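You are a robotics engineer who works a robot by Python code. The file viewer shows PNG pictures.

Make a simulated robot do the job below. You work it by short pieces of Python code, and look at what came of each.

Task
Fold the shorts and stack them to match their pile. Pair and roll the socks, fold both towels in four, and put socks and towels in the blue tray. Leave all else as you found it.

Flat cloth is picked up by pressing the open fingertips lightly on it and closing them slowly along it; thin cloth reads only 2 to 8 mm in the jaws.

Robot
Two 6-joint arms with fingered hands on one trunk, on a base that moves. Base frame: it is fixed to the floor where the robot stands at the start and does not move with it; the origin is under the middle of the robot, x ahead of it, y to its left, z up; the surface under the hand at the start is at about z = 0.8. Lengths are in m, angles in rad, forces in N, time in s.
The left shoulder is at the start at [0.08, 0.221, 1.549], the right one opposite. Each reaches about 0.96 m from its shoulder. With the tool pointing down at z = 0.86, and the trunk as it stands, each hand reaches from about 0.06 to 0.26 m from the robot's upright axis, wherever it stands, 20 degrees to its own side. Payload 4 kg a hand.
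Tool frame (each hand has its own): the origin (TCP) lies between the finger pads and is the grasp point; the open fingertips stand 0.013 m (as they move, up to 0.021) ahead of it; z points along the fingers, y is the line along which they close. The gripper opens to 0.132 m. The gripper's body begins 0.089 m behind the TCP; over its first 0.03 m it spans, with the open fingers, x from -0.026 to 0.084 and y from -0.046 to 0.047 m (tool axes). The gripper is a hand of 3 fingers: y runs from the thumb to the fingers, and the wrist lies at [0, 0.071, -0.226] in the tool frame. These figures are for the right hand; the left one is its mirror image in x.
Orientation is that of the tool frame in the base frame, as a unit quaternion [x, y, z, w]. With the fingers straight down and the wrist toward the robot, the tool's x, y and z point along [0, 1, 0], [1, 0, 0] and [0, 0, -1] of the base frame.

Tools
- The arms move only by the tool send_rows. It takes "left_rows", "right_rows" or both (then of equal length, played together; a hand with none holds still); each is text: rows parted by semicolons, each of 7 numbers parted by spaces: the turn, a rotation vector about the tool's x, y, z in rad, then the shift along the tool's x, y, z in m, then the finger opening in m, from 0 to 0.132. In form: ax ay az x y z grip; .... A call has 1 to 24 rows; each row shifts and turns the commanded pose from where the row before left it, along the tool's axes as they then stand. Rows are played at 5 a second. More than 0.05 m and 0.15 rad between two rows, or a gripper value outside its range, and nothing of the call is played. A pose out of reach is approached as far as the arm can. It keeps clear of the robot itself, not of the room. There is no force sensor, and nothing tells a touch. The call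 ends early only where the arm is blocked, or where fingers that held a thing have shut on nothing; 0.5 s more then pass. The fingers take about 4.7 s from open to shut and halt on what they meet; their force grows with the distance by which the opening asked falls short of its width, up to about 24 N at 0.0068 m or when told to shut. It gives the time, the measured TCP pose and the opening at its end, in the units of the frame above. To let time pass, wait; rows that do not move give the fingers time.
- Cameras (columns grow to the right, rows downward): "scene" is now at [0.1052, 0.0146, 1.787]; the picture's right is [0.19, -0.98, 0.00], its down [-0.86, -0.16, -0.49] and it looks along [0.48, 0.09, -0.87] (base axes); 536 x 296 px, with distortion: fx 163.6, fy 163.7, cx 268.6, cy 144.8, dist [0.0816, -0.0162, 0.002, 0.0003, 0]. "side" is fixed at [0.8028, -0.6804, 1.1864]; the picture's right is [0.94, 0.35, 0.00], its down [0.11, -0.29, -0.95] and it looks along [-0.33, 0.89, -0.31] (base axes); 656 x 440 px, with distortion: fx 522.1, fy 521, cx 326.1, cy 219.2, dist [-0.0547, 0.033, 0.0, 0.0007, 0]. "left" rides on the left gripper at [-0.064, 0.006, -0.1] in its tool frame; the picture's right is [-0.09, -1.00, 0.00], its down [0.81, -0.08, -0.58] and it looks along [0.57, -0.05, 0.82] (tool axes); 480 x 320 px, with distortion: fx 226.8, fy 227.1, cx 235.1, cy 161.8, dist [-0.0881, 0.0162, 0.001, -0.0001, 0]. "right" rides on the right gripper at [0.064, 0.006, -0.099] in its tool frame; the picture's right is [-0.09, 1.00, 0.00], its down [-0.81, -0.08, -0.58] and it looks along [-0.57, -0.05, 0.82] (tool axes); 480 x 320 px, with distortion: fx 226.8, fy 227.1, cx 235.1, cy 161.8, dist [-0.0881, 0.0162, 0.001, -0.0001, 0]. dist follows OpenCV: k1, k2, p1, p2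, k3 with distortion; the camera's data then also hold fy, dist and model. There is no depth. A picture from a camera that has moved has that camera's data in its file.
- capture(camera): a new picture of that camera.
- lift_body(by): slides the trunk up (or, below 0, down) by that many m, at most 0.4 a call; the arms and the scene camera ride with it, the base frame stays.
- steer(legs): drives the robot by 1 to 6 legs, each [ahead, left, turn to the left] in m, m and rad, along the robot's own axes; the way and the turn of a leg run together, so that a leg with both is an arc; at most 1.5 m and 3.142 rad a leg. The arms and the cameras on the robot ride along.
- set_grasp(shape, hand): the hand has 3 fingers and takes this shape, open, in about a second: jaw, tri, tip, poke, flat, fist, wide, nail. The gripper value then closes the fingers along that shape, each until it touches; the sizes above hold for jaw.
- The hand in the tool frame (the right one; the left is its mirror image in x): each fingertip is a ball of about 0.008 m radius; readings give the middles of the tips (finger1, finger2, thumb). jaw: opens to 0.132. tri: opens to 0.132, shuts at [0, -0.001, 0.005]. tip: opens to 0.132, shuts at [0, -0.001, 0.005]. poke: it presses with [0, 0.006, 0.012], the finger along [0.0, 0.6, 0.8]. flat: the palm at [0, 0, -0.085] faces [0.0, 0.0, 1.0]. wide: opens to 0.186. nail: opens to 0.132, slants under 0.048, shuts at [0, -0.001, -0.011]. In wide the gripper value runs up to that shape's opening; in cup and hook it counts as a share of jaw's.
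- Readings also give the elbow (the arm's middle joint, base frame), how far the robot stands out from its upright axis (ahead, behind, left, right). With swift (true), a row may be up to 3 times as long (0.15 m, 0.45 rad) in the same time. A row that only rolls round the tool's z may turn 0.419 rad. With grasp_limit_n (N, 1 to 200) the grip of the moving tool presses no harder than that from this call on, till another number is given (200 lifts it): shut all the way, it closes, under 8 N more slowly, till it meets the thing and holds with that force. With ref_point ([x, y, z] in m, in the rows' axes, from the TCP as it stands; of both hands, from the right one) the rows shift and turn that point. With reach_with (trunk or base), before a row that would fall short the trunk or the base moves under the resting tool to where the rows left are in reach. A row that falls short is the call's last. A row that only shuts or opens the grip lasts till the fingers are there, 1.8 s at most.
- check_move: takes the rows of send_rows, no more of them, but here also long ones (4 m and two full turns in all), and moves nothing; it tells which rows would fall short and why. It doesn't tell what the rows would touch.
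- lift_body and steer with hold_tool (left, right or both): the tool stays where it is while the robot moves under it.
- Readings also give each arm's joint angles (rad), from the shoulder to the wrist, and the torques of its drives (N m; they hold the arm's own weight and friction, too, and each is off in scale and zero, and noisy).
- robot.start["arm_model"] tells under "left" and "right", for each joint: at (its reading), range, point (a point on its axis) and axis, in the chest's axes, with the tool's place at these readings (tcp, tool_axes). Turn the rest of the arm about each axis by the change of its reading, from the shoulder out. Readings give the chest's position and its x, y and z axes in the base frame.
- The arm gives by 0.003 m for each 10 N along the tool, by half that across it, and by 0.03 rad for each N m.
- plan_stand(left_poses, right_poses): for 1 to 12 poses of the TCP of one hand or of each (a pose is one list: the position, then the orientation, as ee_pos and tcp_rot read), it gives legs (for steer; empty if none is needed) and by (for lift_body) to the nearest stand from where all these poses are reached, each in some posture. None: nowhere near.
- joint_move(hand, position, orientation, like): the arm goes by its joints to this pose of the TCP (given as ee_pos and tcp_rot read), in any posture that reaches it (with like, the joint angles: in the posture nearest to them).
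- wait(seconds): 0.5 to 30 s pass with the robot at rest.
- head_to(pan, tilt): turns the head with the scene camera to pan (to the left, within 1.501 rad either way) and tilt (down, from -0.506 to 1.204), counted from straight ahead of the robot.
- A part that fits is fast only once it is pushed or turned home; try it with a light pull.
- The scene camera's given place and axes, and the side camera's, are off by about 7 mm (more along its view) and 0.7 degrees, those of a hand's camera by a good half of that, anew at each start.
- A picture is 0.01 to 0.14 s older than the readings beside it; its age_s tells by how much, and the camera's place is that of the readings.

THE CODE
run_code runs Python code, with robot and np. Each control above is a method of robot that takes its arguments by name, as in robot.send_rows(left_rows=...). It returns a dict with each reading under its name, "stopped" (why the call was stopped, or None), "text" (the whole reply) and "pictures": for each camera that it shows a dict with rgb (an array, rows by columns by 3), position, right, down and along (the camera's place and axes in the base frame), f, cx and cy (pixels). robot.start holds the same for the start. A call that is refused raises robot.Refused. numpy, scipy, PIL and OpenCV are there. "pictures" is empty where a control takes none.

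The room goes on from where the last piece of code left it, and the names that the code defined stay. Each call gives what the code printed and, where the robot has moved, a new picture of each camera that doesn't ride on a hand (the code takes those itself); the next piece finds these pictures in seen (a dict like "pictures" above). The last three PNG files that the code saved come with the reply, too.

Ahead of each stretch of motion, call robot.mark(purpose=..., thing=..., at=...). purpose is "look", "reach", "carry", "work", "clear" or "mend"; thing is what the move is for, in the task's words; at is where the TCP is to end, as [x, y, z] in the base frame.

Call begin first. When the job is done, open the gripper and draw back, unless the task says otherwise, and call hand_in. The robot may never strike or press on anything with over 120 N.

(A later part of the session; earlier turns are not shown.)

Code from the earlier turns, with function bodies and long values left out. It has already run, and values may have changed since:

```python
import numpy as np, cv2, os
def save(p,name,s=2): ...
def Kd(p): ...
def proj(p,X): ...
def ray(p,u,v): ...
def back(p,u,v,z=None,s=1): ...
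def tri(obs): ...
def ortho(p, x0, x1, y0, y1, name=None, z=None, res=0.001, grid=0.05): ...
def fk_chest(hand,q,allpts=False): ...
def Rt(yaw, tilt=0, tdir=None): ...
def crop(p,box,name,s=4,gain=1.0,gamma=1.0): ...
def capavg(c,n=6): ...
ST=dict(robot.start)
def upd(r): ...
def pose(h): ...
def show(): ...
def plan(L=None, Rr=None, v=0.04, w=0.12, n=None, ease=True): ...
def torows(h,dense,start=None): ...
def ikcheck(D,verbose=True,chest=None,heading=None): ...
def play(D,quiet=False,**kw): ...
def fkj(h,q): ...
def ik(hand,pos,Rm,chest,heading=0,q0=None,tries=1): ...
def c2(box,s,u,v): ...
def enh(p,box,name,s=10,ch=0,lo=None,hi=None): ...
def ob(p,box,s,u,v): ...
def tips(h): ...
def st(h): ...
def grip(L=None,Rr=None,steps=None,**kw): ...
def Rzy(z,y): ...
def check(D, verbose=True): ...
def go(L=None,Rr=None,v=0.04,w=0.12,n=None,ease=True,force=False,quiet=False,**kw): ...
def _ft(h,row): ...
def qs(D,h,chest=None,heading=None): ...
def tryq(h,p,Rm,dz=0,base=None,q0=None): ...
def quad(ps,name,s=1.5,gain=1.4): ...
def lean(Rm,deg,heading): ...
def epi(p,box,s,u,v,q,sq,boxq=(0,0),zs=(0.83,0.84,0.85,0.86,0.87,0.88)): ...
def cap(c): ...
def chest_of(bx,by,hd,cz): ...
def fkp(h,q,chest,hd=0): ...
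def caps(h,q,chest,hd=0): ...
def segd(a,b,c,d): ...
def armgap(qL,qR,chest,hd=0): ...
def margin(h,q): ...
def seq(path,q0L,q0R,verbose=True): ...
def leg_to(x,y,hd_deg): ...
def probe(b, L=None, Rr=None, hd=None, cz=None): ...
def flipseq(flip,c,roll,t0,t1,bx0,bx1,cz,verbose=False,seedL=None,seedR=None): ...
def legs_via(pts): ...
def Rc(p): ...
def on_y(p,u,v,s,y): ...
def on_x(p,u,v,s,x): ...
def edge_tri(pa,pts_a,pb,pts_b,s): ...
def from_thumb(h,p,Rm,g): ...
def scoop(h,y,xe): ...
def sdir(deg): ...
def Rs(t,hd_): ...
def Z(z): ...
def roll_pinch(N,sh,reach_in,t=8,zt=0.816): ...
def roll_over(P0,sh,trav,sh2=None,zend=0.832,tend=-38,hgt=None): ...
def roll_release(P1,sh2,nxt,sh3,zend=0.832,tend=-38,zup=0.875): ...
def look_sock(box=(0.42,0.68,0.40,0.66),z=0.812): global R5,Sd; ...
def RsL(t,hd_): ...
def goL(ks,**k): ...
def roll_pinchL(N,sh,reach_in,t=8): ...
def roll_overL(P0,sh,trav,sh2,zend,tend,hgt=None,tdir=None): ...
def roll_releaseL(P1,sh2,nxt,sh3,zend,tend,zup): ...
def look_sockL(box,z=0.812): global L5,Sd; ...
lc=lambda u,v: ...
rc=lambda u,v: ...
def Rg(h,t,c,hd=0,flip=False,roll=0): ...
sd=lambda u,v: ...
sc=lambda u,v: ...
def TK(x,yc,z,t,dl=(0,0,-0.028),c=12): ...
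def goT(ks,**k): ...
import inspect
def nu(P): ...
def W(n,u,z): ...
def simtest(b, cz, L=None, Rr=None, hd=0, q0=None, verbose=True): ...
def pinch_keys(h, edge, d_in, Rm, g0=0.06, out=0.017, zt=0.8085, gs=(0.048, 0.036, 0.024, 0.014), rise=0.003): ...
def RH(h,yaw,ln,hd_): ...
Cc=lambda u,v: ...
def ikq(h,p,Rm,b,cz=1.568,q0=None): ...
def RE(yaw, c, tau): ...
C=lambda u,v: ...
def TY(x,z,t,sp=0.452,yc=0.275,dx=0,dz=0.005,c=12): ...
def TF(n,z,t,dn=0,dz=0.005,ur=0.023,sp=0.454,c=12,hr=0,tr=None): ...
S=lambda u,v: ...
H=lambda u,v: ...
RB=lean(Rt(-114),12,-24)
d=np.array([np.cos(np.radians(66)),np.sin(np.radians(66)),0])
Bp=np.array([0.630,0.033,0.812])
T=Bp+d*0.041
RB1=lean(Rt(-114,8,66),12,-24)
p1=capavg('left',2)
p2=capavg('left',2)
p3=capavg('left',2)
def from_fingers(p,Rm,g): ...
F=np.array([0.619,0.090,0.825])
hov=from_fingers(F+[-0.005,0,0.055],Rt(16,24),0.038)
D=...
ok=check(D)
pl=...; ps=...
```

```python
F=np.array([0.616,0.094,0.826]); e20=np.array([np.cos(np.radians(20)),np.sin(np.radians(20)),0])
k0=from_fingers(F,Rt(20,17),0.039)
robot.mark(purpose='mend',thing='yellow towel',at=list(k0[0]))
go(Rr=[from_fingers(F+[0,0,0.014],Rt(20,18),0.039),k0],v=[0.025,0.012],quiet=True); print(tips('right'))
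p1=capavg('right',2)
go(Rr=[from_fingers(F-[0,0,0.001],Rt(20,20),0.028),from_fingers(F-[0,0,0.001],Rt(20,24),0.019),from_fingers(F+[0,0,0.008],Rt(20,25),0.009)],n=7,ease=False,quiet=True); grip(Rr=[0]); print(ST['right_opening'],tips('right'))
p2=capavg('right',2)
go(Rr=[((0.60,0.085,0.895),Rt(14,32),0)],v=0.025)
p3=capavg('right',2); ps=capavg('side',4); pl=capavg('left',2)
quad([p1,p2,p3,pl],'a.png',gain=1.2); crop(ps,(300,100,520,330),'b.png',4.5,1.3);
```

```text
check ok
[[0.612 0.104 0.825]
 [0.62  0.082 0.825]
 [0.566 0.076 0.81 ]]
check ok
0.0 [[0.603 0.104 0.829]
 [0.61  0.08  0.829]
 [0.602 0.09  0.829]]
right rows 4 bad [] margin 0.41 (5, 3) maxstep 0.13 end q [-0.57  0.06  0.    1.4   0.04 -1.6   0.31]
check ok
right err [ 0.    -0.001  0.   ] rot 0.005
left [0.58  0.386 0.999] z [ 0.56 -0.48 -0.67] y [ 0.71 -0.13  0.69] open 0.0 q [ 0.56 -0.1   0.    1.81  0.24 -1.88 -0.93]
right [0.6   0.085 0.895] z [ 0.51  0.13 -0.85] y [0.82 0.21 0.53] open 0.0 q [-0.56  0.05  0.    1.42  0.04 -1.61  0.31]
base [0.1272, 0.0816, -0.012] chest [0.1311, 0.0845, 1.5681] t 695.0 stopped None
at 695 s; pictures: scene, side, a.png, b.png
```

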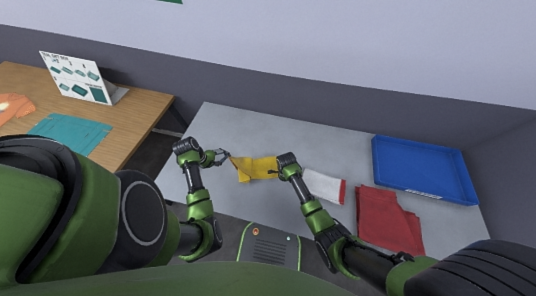

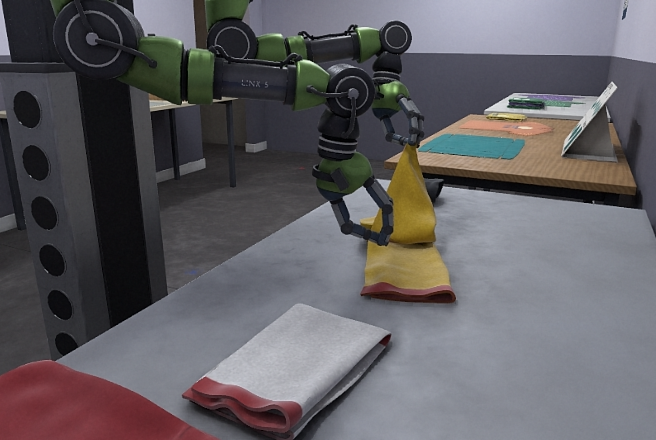

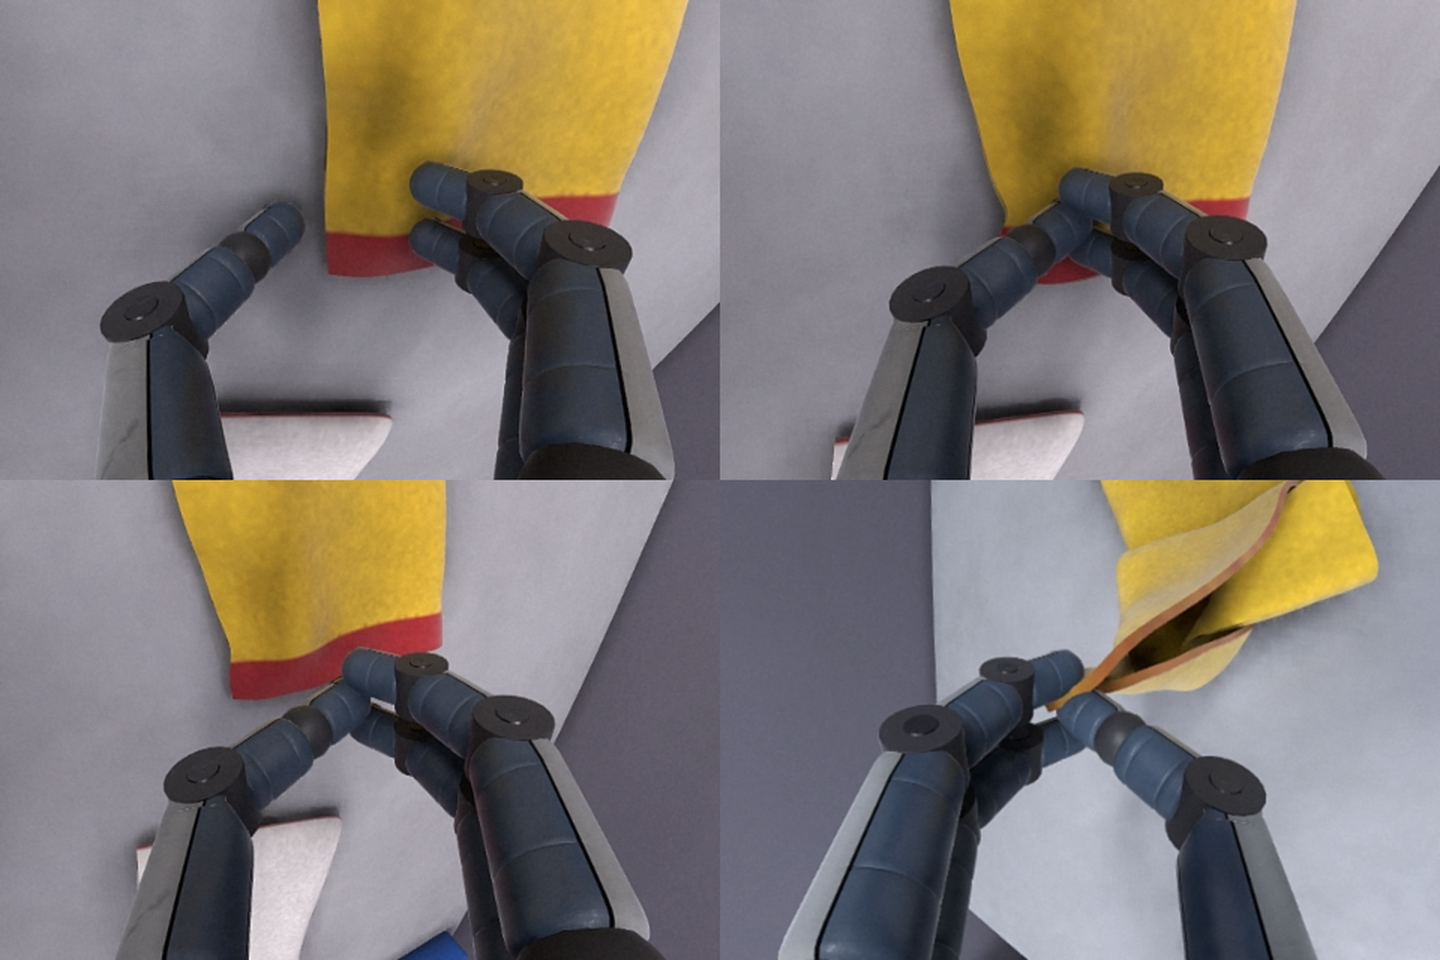

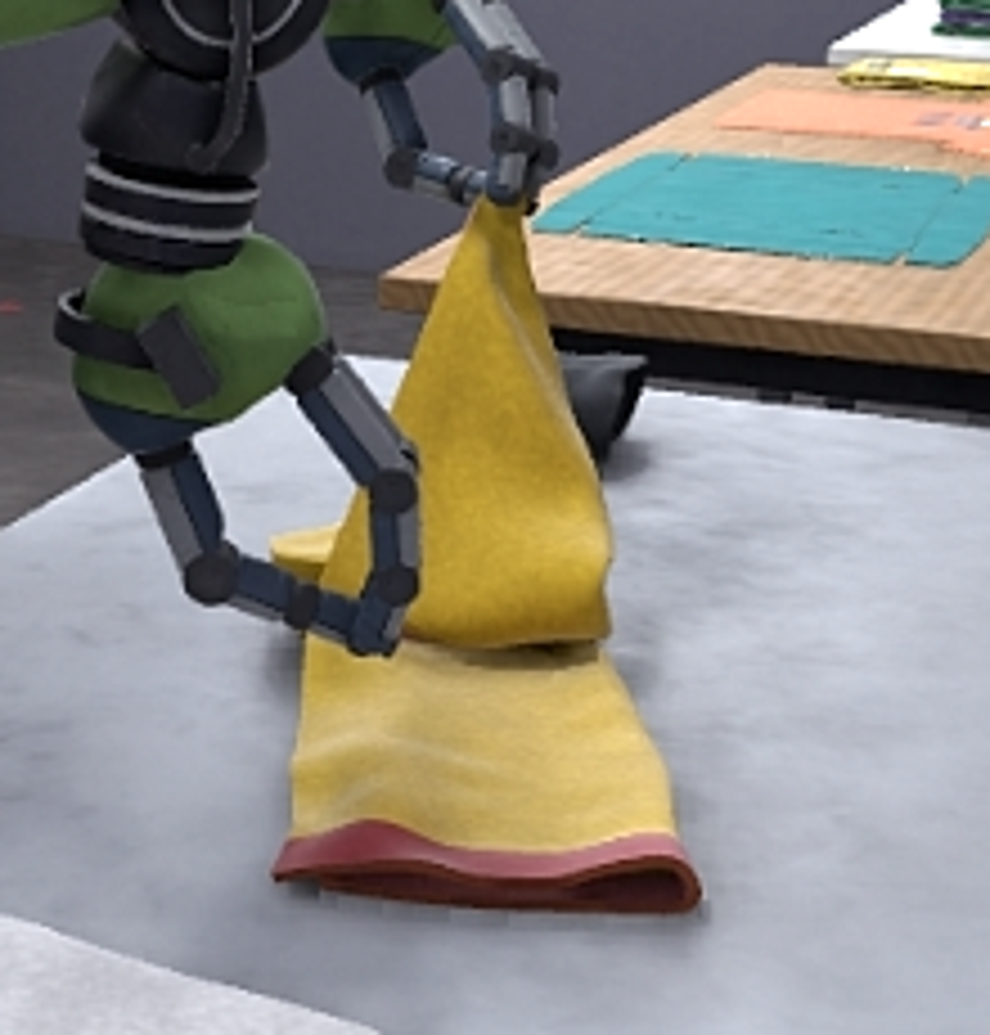

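```python
pr=p3
Dp,e=tri([(pr,233/1.5,(698-480)/1.5,1),(ps,275/4.5+300,876/4.5+100,1)]); print('D',Dp,e, back(pr,233/1.5,(698-480)/1.5,0.81),'edge',back(pr,215/1.5,(600-480)/1.5,0.81),'E',back(ps,322/4.5+300,890/4.5+100,0.800))
Dp=back(pr,233/1.5,(698-480)/1.5,0.81); eh=back(pr,215/1.5,(600-480)/1.5,0.81)-Dp; eh/=np.linalg.norm(eh); en=np.array([eh[1],-eh[0],0]); yw=np.degrees(np.arctan2(en[1],en[0])); print(yw)
yw=yw+12
F=Dp+eh*0.031+en*0.036; F[2]=0.8145
k0=from_fingers(F,Rt(yw,6),0.041)
robot.mark(purpose='mend',thing='yellow towel',at=list(k0[0]))
go(Rr=[from_fingers(F+[0,0,0.03],Rt(yw,14),0.041),k0],v=[0.02,0.012],quiet=True); print(tips('right'))
p1=capavg('right',3); ps=capavg('side',4); crop(p1,(130,50,360,250),'a.png',4.5,1.3); crop(ps,(330,230,470,320),'b.png',8,1.4);
```

```text
D [0.579 0.051 0.8  ] [0.0015, 0.0015] [0.578 0.056 0.81 ] edge [0.572 0.107 0.81 ] E [0.597 0.047 0.8  ]
7.2425344337223585
check ok
[[0.607 0.104 0.816]
 [0.617 0.081 0.815]
 [0.557 0.073 0.81 ]]
at 697 s; pictures: scene, side, a.png, b.png
```

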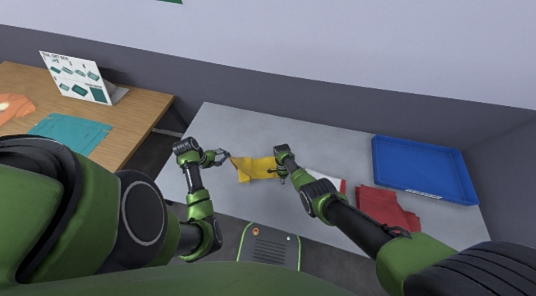

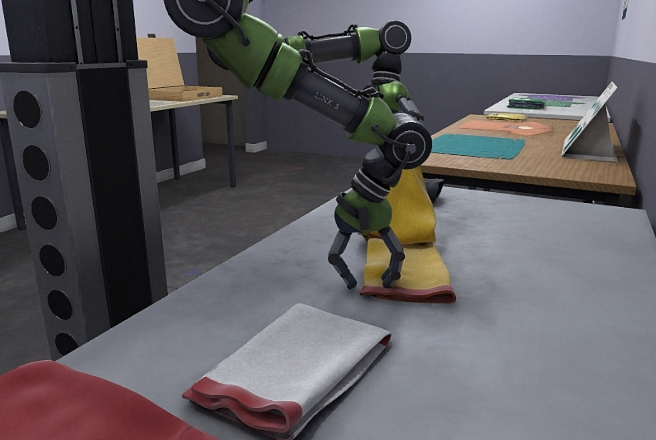

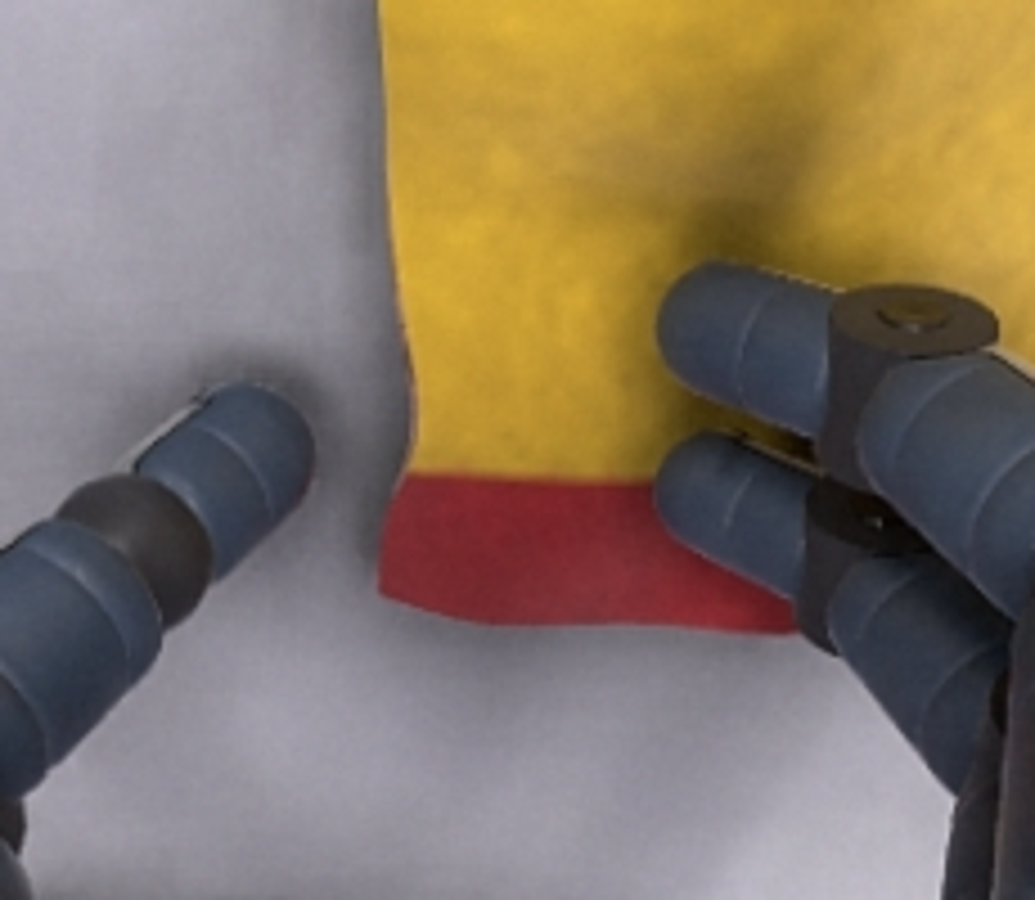

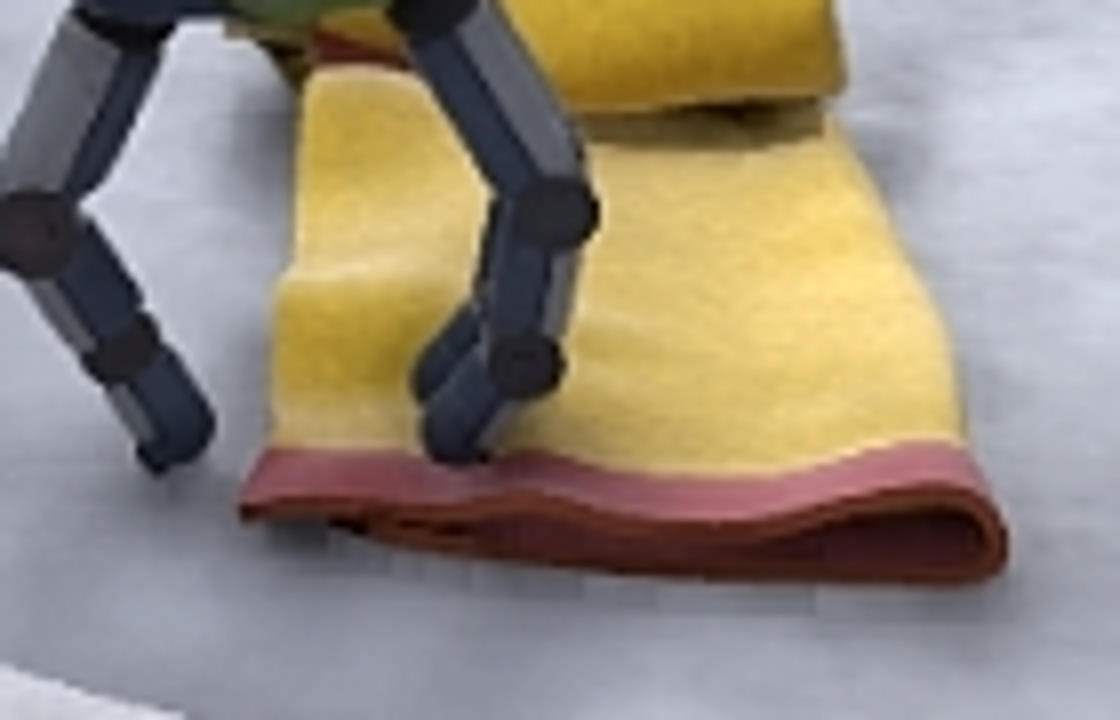

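```python
hs=[(380,592),(392,520),(410,470),(415,420),(408,360),(396,290),(387,200),(383,100),(378,0)]
ss=[(240,505),(255,470),(272,445),(274,380),(276,290),(295,260),(297,190),(302,100)]
import itertools
def dens(L,n=12): 
    L=np.array(L,float); return np.concatenate([np.linspace(a,b,n,endpoint=False) for a,b in zip(L[:-1],L[1:])])
Hs=dens(hs,8)
print('thumb in side',((proj(ps,tips('right'))-[330,230])*8).round())
off=np.array([185,425])-((proj(ps,tips('right'))-[330,230])*8)[2]; print(off)
for s in ss:
    s2=np.array(s)-off
    res=[tri([(ps,s2[0]/8+330,s2[1]/8+230,1),(p1,u/4.5+130,v/4.5+50,1)]) for u,v in Hs]
    i=int(np.argmin([r[1][0] for r in res])); print(s,res[i][0],res[i][1][0],Hs[i])
for s in ((240,505),(272,445)):
    s2=np.array(s)-off; print(tri([(ps,s2[0]/8+330,s2[1]/8+230,1),(p1,(380 if s[0]==240 else 410)/4.5+130,(592 if s[0]==240 else 472)/4.5+50,1)]))
```

```text
thumb in side [[459. 364.]
 [477. 420.]
 [186. 412.]]
[-1.019 12.721]
(240, 505) [0.577 0.053 0.805] 0.0015 [380. 592.]
(255, 470) [0.577 0.058 0.81 ] 0.0002 [380. 592.]
(272, 445) [0.576 0.07  0.81 ] 0.0001 [392. 520.]
(274, 380) [0.574 0.078 0.822] 0.0001 [392. 520.]
(276, 290) [0.572 0.087 0.838] 0.0 [390.5 529. ]
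(295, 260) [0.562 0.13  0.826] 0.0002 [378.625  12.5  ]
(297, 190) [0.562 0.132 0.842] 0.0004 [379.25  25.  ]
(302, 100) [0.561 0.135 0.861] 0.0009 [379.25  25.  ]
(array([0.577, 0.053, 0.805]), [0.0015, 0.0015])
(array([0.576, 0.075, 0.808]), [0.0013, 0.0013])
at 697 s; pictures: none, as the robot has not moved
```

```python
RD=Rt(8,28); t0=tips('right')[2]
robot.mark(purpose='mend',thing='yellow towel',at=list(from_thumb('right',(0.583,0.113,0.825),RD,0.04)[0]))
go(Rr=[from_thumb('right',(0.553,0.085,0.814),Rt(15,20),0.041),from_thumb('right',(0.551,0.117,0.811),RD,0.04),from_thumb('right',(0.576,0.120,0.8105),RD,0.04),from_thumb('right',(0.582,0.116,0.824),Rt(8,30),0.038)],v=[0.015,0.018,0.012,0.01],w=0.09,quiet=True); print(tips('right'))
p1=capavg('right',3); ps=capavg('side',4); crop(p1,(130,50,360,250),'a.png',4.5,1.3); crop(ps,(330,230,470,320),'b.png',8,1.4);
```

```text
check ok
[[0.627 0.134 0.849]
 [0.631 0.11  0.849]
 [0.581 0.115 0.823]]
at 700 s; pictures: scene, side, a.png, b.png
```

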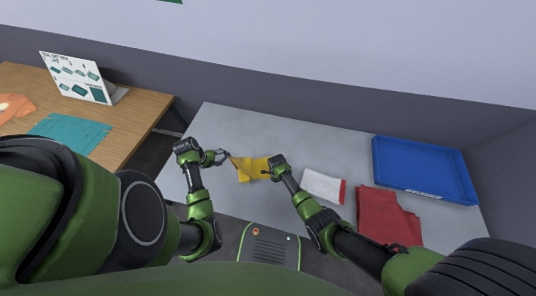

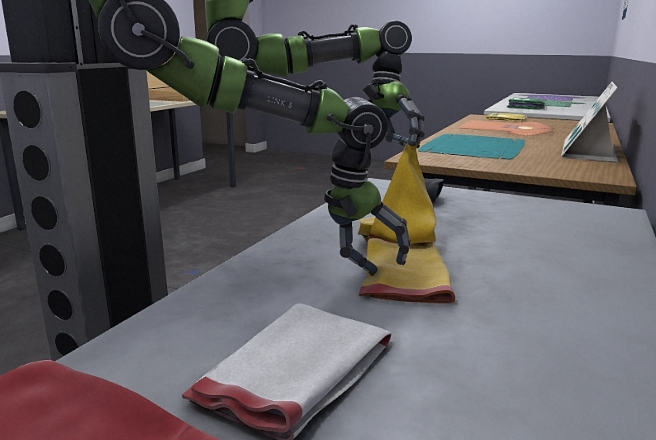

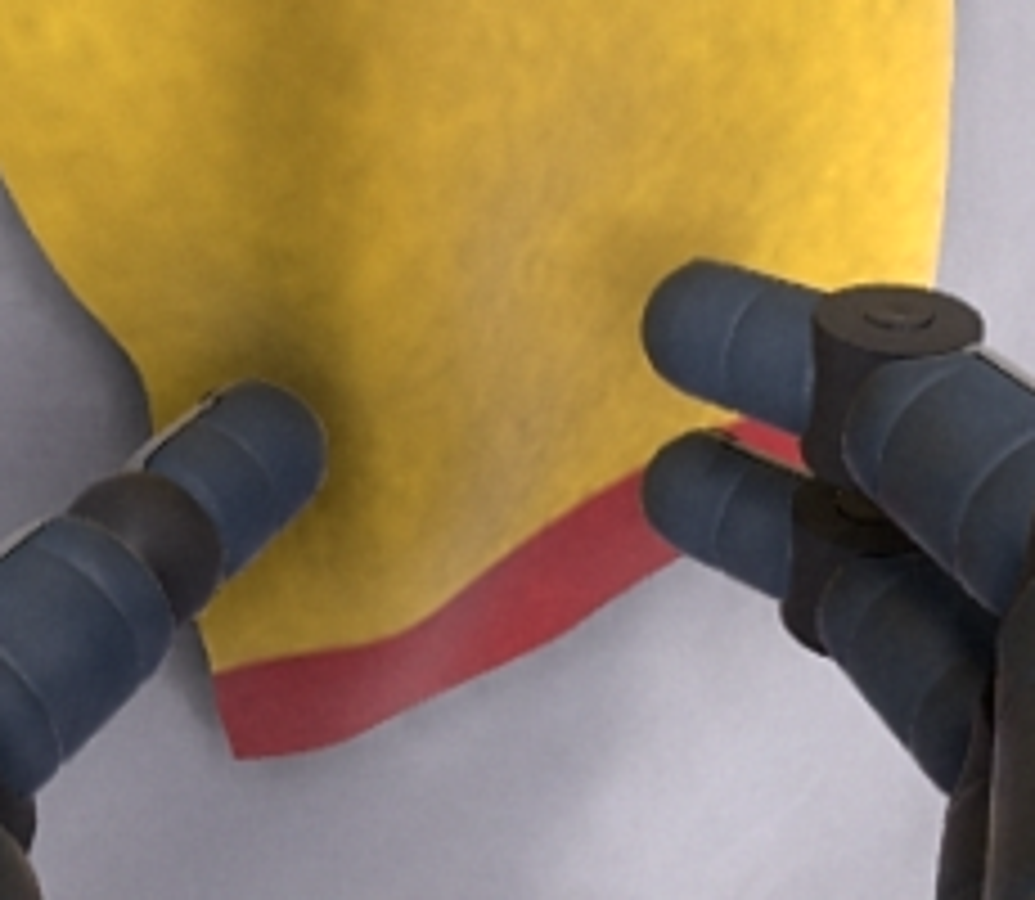

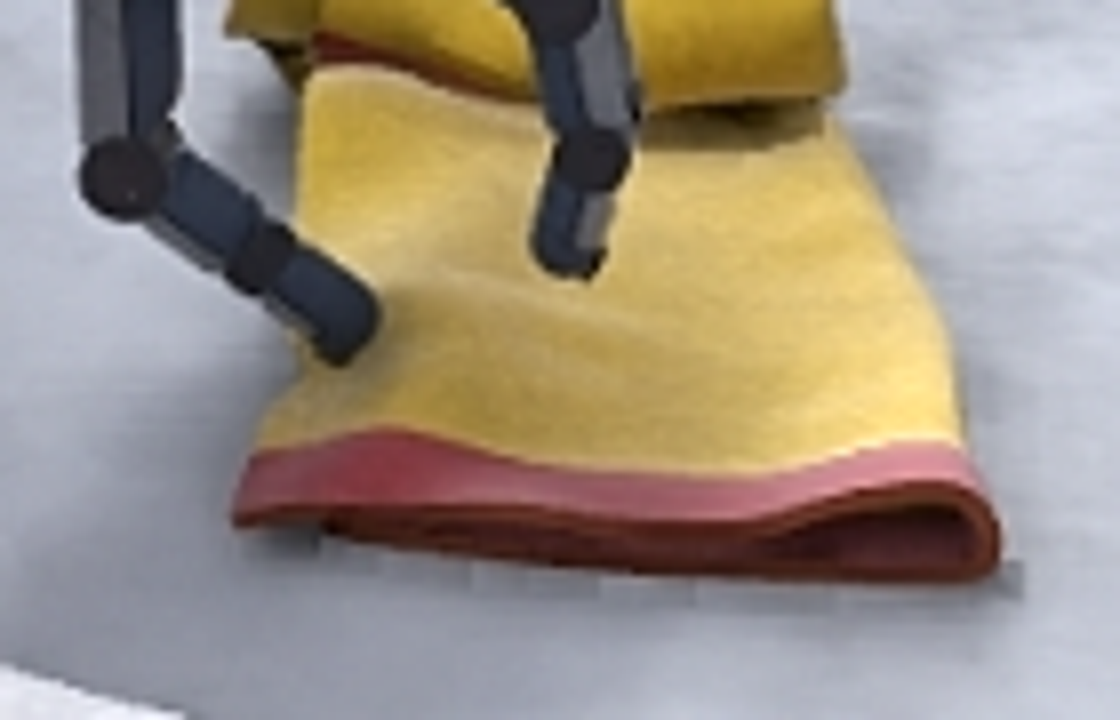

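```python
Lk=[((0.575,0.36,1.10),Rg('left',55,20,hd=-10),0),((0.555,0.31,1.22),Rg('left',68,18,hd=-10),0)]
Rk=[((0.565,0.10,0.875),lean(Rt(-15),40,5),0.04),((0.515,0.085,0.885),lean(Rt(-45),50,5),0.045)]
robot.mark(purpose='mend',thing='yellow towel',at=list(Rk[-1][0]))
go(L=Lk,Rr=Rk,v=0.028,w=0.12)
pr=capavg('right',3); ps=capavg('side',3); pl=capavg('left',2); pc=capavg('scene',4)
quad([pl,pr],'a.png',gain=1.2); crop(ps,(280,30,520,330),'b.png',3.6,1.4); crop(pc,(200,110,320,210),'c.png',8,1.1);
```

```text
left rows 10 bad [] margin 0.06 (3, 9) maxstep 0.09 end q [ 0.52 -0.33  0.    2.51  0.51 -1.92 -0.71]
right rows 10 bad [] margin 0.59 (5, 0) maxstep 0.12 end q [-0.75 -0.32  0.    1.6   0.31 -0.7   1.11]
check ok
left err [-0.001 -0.     0.   ] rot 0.008
right err [-0.    -0.001 -0.   ] rot 0.003
left [0.554 0.31  1.22 ] z [ 0.82 -0.46 -0.35] y [ 0.36 -0.06  0.93] open 0.0 q [ 0.53 -0.35  0.    2.52  0.52 -1.91 -0.72]
right [0.515 0.084 0.885] z [ 0.76  0.07 -0.64] y [ 0.48 -0.73  0.49] open 0.0436 q [-0.75 -0.33  0.    1.61  0.32 -0.7   1.11]
base [0.1272, 0.0816, -0.012] chest [0.1297, 0.0837, 1.5681] t 703.7 stopped None
at 704 s; pictures: scene, side, a.png, b.png, c.png
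```

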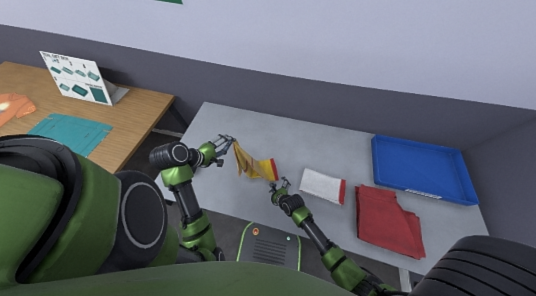

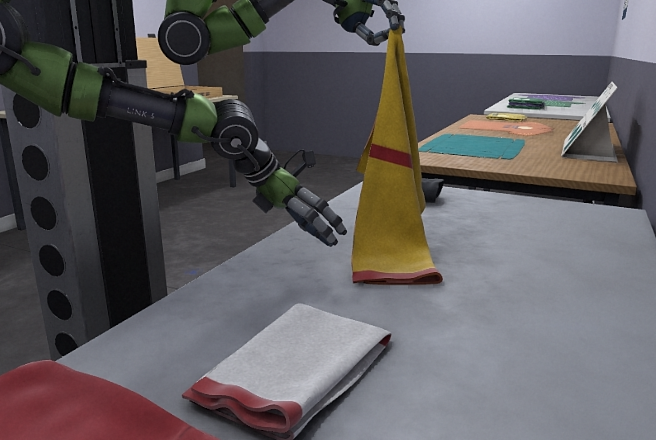

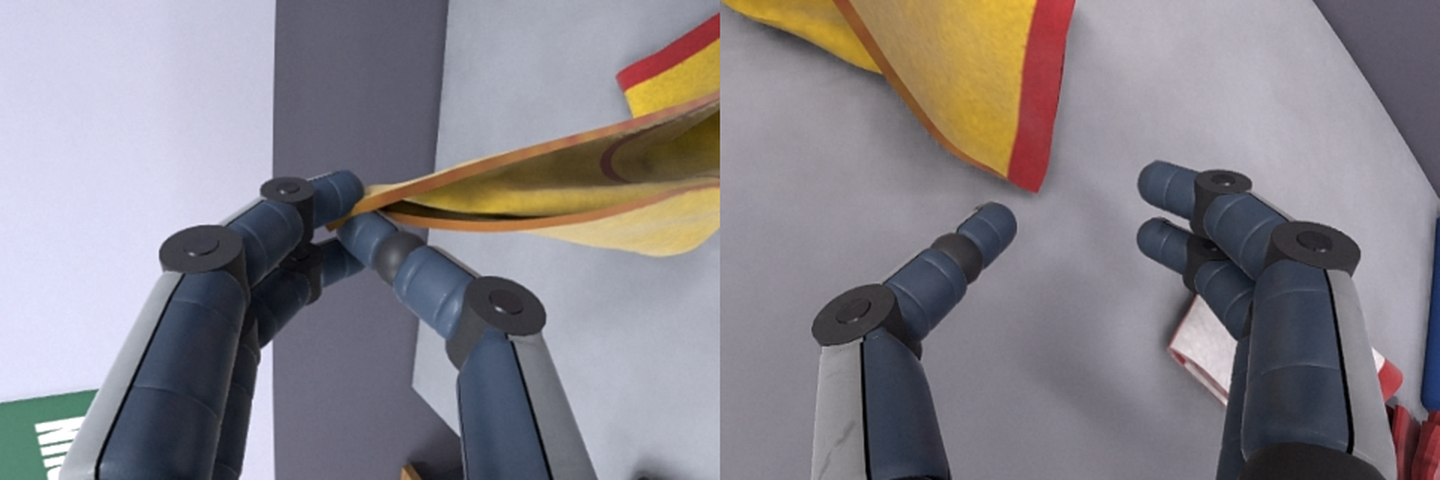

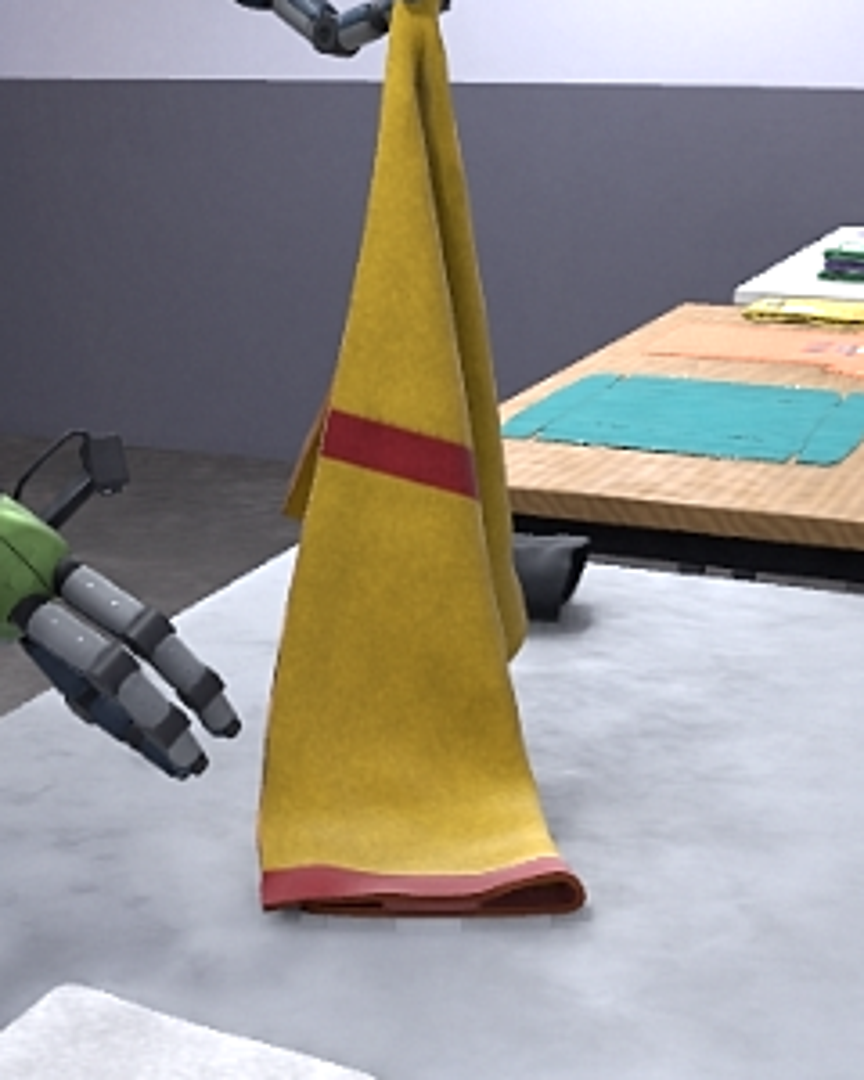

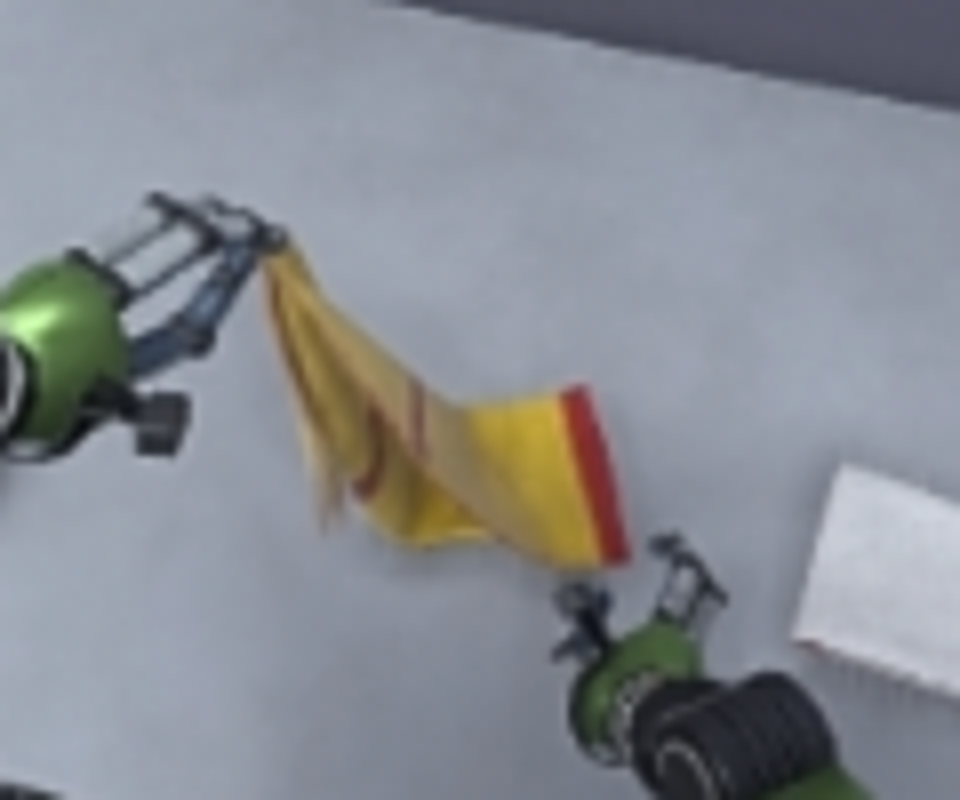

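```python
show()
ps=cap('side'); pc=cap('scene'); pr=cap('right'); pl=cap('left')
save(ps,'side.png')
quad([ps,pc,pr,pl],'q.png')
import inspect
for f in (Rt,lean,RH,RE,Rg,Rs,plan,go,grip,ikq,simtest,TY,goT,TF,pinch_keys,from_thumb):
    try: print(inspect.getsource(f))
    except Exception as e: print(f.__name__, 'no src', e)
```

```text
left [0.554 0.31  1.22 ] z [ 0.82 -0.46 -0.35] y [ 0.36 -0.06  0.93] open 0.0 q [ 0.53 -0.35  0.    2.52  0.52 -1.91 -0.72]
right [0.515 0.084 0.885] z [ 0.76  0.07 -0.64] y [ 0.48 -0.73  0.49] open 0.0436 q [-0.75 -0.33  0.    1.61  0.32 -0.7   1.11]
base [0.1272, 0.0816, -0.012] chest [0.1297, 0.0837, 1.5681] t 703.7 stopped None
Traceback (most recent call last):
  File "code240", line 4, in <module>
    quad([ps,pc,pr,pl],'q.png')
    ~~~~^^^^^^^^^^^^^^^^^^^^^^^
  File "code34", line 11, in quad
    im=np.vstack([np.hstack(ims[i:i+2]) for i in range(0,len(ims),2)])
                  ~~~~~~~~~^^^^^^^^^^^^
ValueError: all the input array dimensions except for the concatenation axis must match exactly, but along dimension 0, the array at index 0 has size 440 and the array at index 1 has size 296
at 707 s; pictures: side.png
```

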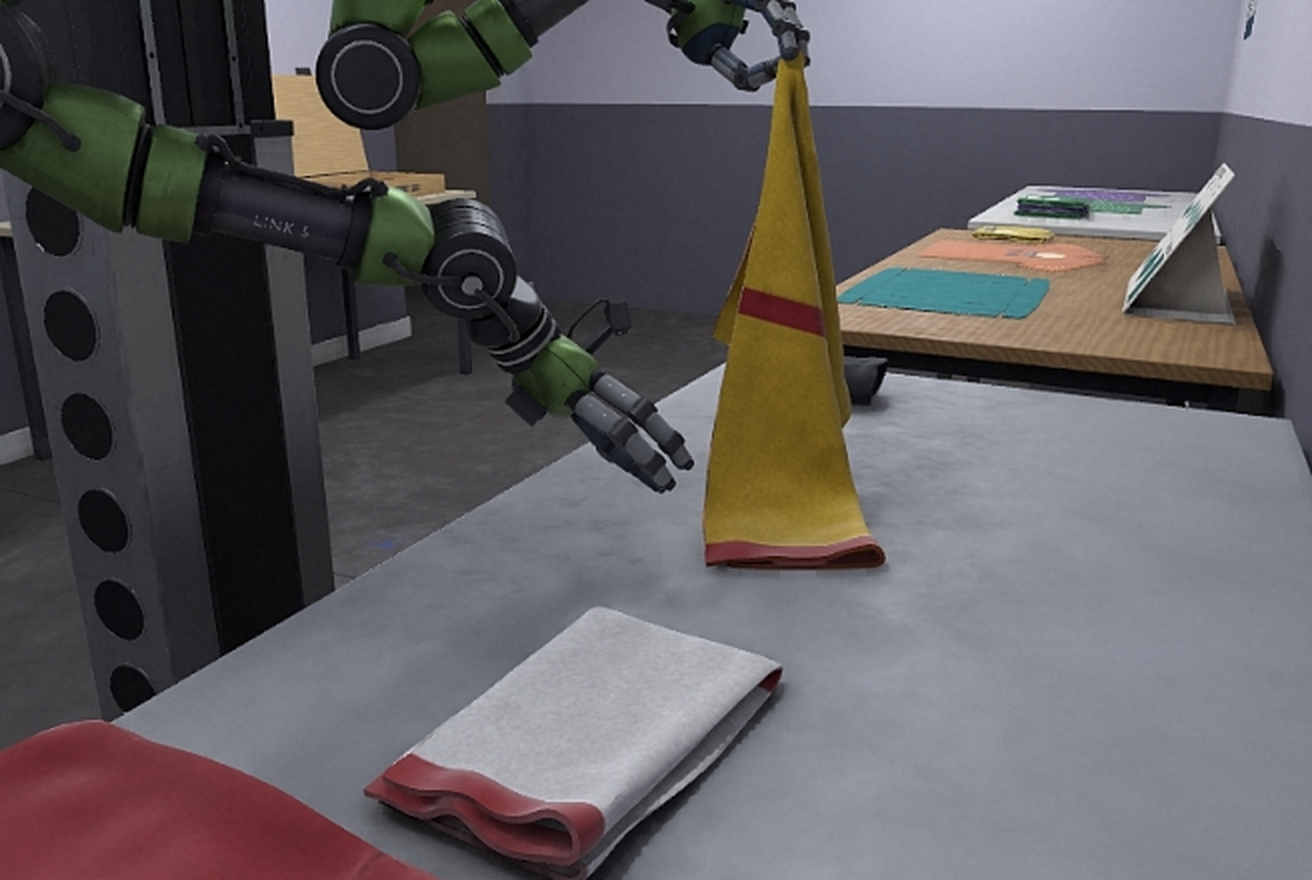

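```python
save(pc,'scene.png'); save(pr,'right.png'); save(pl,'left.png')
import inspect
```

```text
at 707 s; pictures: scene.png, right.png, left.png
```

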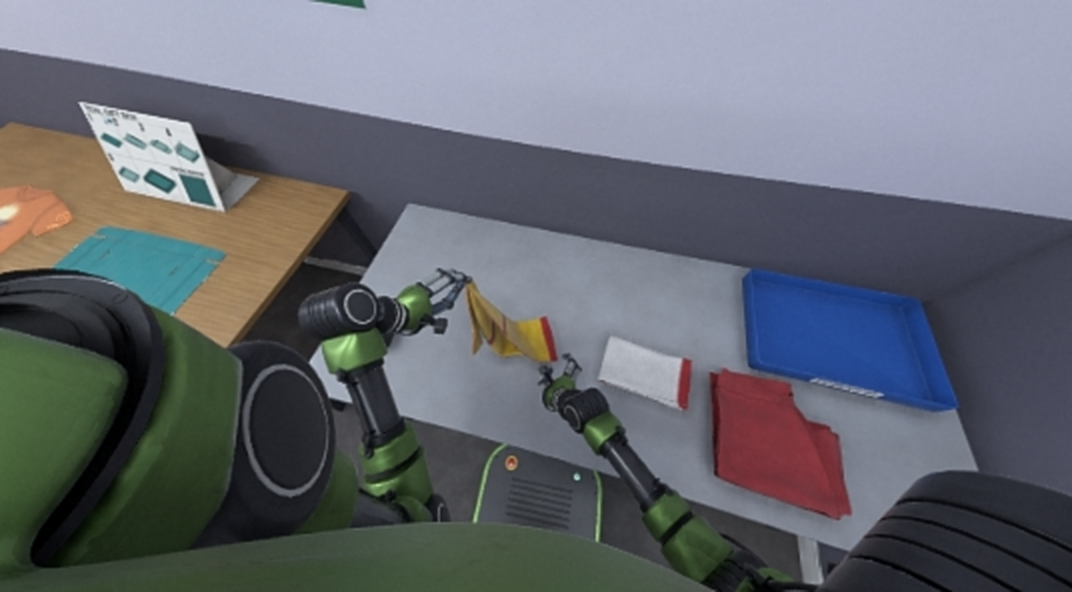

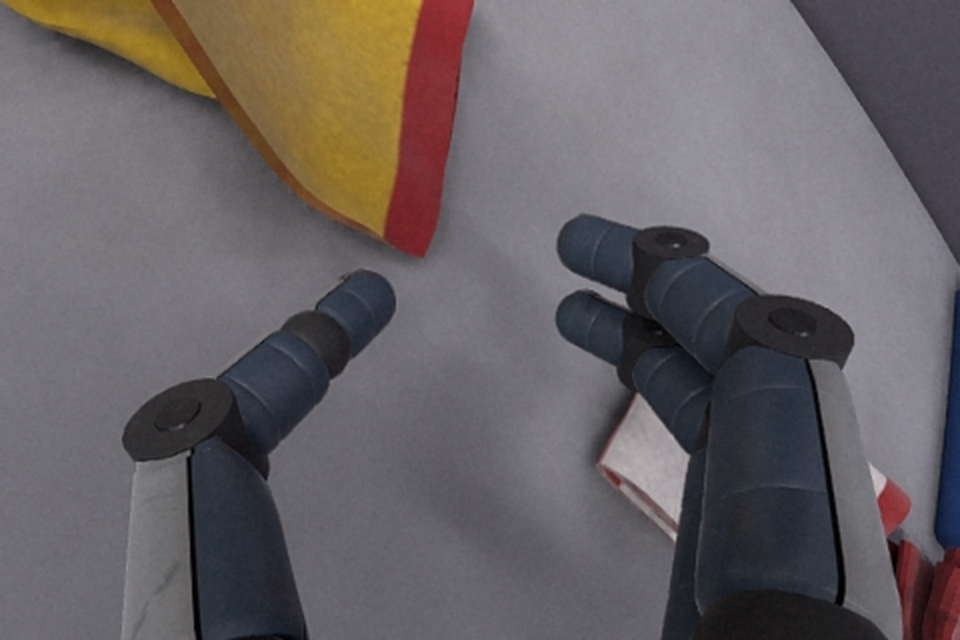

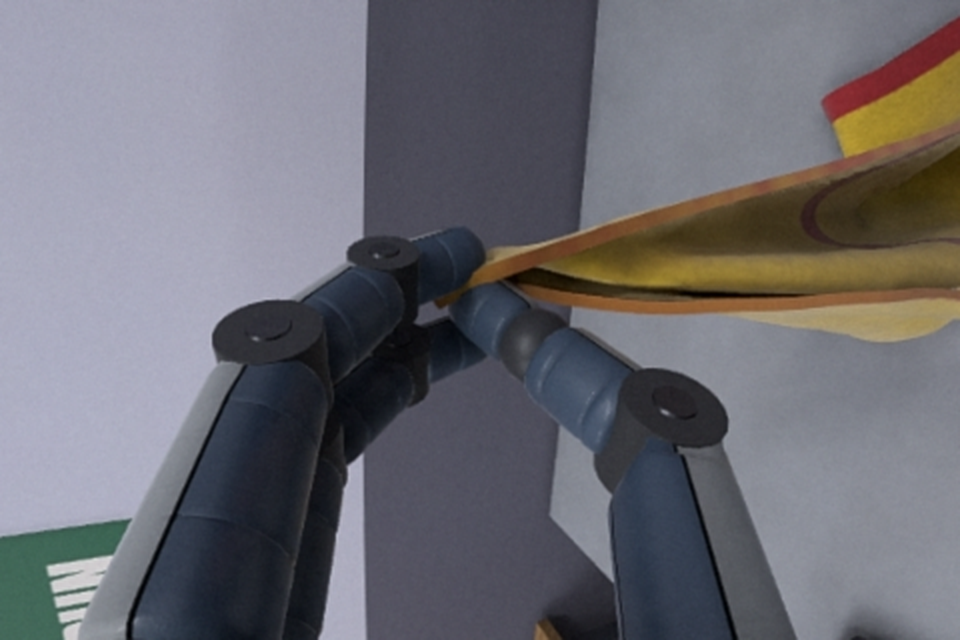

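```python
b=(0.127,0.082)
for p in [(0.58,0.26,1.31),(0.60,0.24,1.31),(0.62,0.24,1.32),(0.60,0.28,1.31),(0.60,0.20,1.31)]:
    for t in (68,80,90):
        q,e,m=ikq('left',p,Rg('left',t,18,hd=-10),b)
        print(p,t,q.round(2),np.round(e,4),round(m,2))
P,er=tri([(ps,353,283,1),(pr,211,128,1)]); print(P,er)
```

```text
(0.58, 0.26, 1.31) 68 [ 0.26 -0.1   0.    2.57  0.5  -2.01 -0.33] 0.0371 0.0
(0.58, 0.26, 1.31) 80 [ 0.31 -0.28  0.    2.57  0.53 -1.82 -0.49] 0.0376 0.0
(0.58, 0.26, 1.31) 90 [ 0.35 -0.4   0.    2.57  0.61 -1.54 -0.64] 0.0196 0.0
(0.6, 0.24, 1.31) 68 [ 0.16 -0.06  0.    2.57  0.45 -2.01 -0.27] 0.0298 0.0
(0.6, 0.24, 1.31) 80 [ 0.19 -0.23  0.    2.57  0.47 -1.79 -0.41] 0.0218 0.0
(0.6, 0.24, 1.31) 90 [ 0.22 -0.36  0.    2.57  0.53 -1.5  -0.55] 0.0054 0.0
(0.62, 0.24, 1.32) 68 [ 0.15  0.02  0.    2.57  0.46 -2.01 -0.24] 0.0451 0.0
(0.62, 0.24, 1.32) 80 [ 0.18 -0.15  0.    2.57  0.46 -1.83 -0.38] 0.006 0.0
(0.62, 0.24, 1.32) 90 [ 0.2  -0.28  0.    2.55  0.51 -1.54 -0.51] 0.0 0.01
(0.6, 0.28, 1.31) 68 [ 0.32 -0.03  0.    2.57  0.53 -2.01 -0.36] 0.0448 0.0
(0.6, 0.28, 1.31) 80 [ 0.37 -0.2   0.    2.57  0.57 -1.86 -0.52] 0.0081 0.0
(0.6, 0.28, 1.31) 90 [ 0.41 -0.32  0.    2.55  0.64 -1.59 -0.66] 0.0 0.02
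(0.6, 0.2, 1.31) 68 [-0.01 -0.06  0.    2.57  0.36 -2.01 -0.17] 0.0213 0.0
(0.6, 0.2, 1.31) 80 [ 0.01 -0.25  0.    2.57  0.36 -1.74 -0.29] 0.0279 0.0
(0.6, 0.2, 1.31) 90 [ 0.02 -0.38  0.    2.57  0.39 -1.42 -0.4 ] 0.0114 0.0
[0.553 0.09  0.801] [0.0028, 0.0028]
at 707 s; pictures: none, as the robot has not moved
```

```python
b=(0.02,0.23)
for p in [(0.554,0.31,1.22),(0.56,0.31,1.34),(0.58,0.31,1.34),(0.56,0.35,1.34),(0.58,0.33,1.38)]:
    for t in (68,80,90):
        q,e,m=ikq('left',p,Rg('left',t,18,hd=-10),b)
        print(p,t,q.round(2),np.round(e,4),round(m,2))
for p in [(0.55,0.27,0.87),(0.52,0.25,0.88)]:
    for yaw,ln,hh in ((-45,50,5),(-60,50,10),(-90,50,10),(-70,65,15)):
        q,e,m=ikq('right',p,lean(Rt(yaw),ln,hh),b); print(p,yaw,ln,q.round(2),np.round(e,4),round(m,2))
```

```text
(0.554, 0.31, 1.22) 68 [-0.14 -0.09  0.    2.3   0.26 -1.75 -0.19] 0.0 0.26
(0.554, 0.31, 1.22) 80 [-0.13 -0.22  0.    2.29  0.27 -1.42 -0.28] 0.0 0.27
(0.554, 0.31, 1.22) 90 [-0.13 -0.3   0.    2.25  0.3  -1.13 -0.37] 0.0 0.32
(0.56, 0.31, 1.34) 68 [-0.13  0.18  0.    2.45  0.31 -2.01 -0.07] 0.0417 0.0
(0.56, 0.31, 1.34) 80 [-0.13  0.02  0.    2.48  0.28 -1.83 -0.17] 0.0 0.08
(0.56, 0.31, 1.34) 90 [-0.13 -0.11  0.    2.47  0.27 -1.53 -0.25] 0.0 0.09
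(0.58, 0.31, 1.34) 68 [-0.12  0.22  0.    2.39  0.31 -2.01 -0.08] 0.0359 0.0
(0.58, 0.31, 1.34) 80 [-0.12  0.06  0.    2.43  0.28 -1.82 -0.18] 0.0 0.14
(0.58, 0.31, 1.34) 90 [-0.12 -0.05  0.    2.42  0.28 -1.53 -0.25] 0.0 0.14
(0.56, 0.35, 1.34) 68 [ 0.    0.17  0.    2.46  0.39 -2.01 -0.14] 0.0492 0.0
(0.56, 0.35, 1.34) 80 [ 0.01  0.01  0.    2.49  0.37 -1.86 -0.25] 0.0 0.08
(0.56, 0.35, 1.34) 90 [ 0.02 -0.11  0.    2.48  0.39 -1.57 -0.35] 0.0 0.09
(0.58, 0.33, 1.38) 68 [-0.05  0.32  0.    2.44  0.39 -2.01 -0.05] 0.0794 0.0
(0.58, 0.33, 1.38) 80 [-0.06  0.17  0.    2.47  0.34 -1.97 -0.17] 0.0 0.04
(0.58, 0.33, 1.38) 90 [-0.05  0.03  0.    2.48  0.34 -1.69 -0.25] 0.0 0.09
(0.55, 0.27, 0.87) -45 50 [-0.56  0.05  0.    1.19  0.45 -0.73  0.85] 0.0 1.16
(0.55, 0.27, 0.87) -60 50 [-0.5   0.02  0.    1.17  0.83 -0.62  0.7 ] 0.0 1.14
(0.55, 0.27, 0.87) -90 50 [-0.52  0.    0.    1.1   1.6  -0.38  0.39] 0.0001 1.06
(0.55, 0.27, 0.87) -70 65 [-0.48  0.02  0.    0.95  1.84 -0.52 -0.31] 0.0 0.92
(0.52, 0.25, 0.88) -45 50 [-0.56 -0.06  0.    1.35  0.43 -0.78  0.88] 0.0 1.09
(0.52, 0.25, 0.88) -60 50 [-0.49 -0.09  0.    1.33  0.8  -0.65  0.74] 0.0 1.06
(0.52, 0.25, 0.88) -90 50 [-0.51 -0.11  0.    1.26  1.5  -0.39  0.5 ] 0.0 1.04
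(0.52, 0.25, 0.88) -70 65 [-0.46 -0.1   0.    1.12  1.75 -0.52 -0.21] 0.0 1.05
at 707 s; pictures: none, as the robot has not moved
```

```python
robot.mark(purpose='mend',thing='yellow towel',at=[0.575,0.31,1.345])
r=upd(robot.steer(legs=legs_via([(0.02,0.23,0)]),hold_tool='left')); show()
go(L=[((0.575,0.31,1.345),Rg('left',82,18,hd=-10),0)],v=0.025)
upd(robot.wait(seconds=1.0))
ps=cap('side'); pr=cap('right'); pl=cap('left'); save(pr,'right.png'); save(pl,'left.png'); save(ps,'side.png')
```

```text
left [0.553 0.31  1.22 ] z [ 0.82 -0.46 -0.35] y [ 0.36 -0.06  0.93] open 0.0 q [-0.15 -0.1   0.    2.31  0.25 -1.74 -0.18]
right [0.406 0.237 0.885] z [ 0.76  0.08 -0.64] y [ 0.49 -0.72  0.49] open 0.0436 q [-0.75 -0.33  0.    1.6   0.31 -0.7   1.11]
base [0.0164, 0.2294, 0.01] chest [0.0209, 0.2309, 1.5681] t 711.3 stopped None
left rows 7 bad [] margin 0.13 (3, 6) maxstep 0.03 end q [-0.14  0.05  0.    2.43  0.28 -1.78 -0.18]
check ok
left err [-0.     0.001  0.   ] rot 0.007
left [0.575 0.311 1.345] z [ 0.88 -0.46 -0.13] y [ 0.13 -0.03  0.99] open 0.0 q [-0.14  0.04  0.    2.46  0.27 -1.78 -0.18]
right [0.406 0.237 0.885] z [ 0.76  0.08 -0.64] y [ 0.49 -0.72  0.49] open 0.0436 q [-0.75 -0.33  0.    1.61  0.31 -0.7   1.11]
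base [0.0165, 0.2293, 0.01] chest [0.0214, 0.2311, 1.5681] t 714.0 stopped None
at 715 s; pictures: scene, side, right.png, left.png, side.png
```

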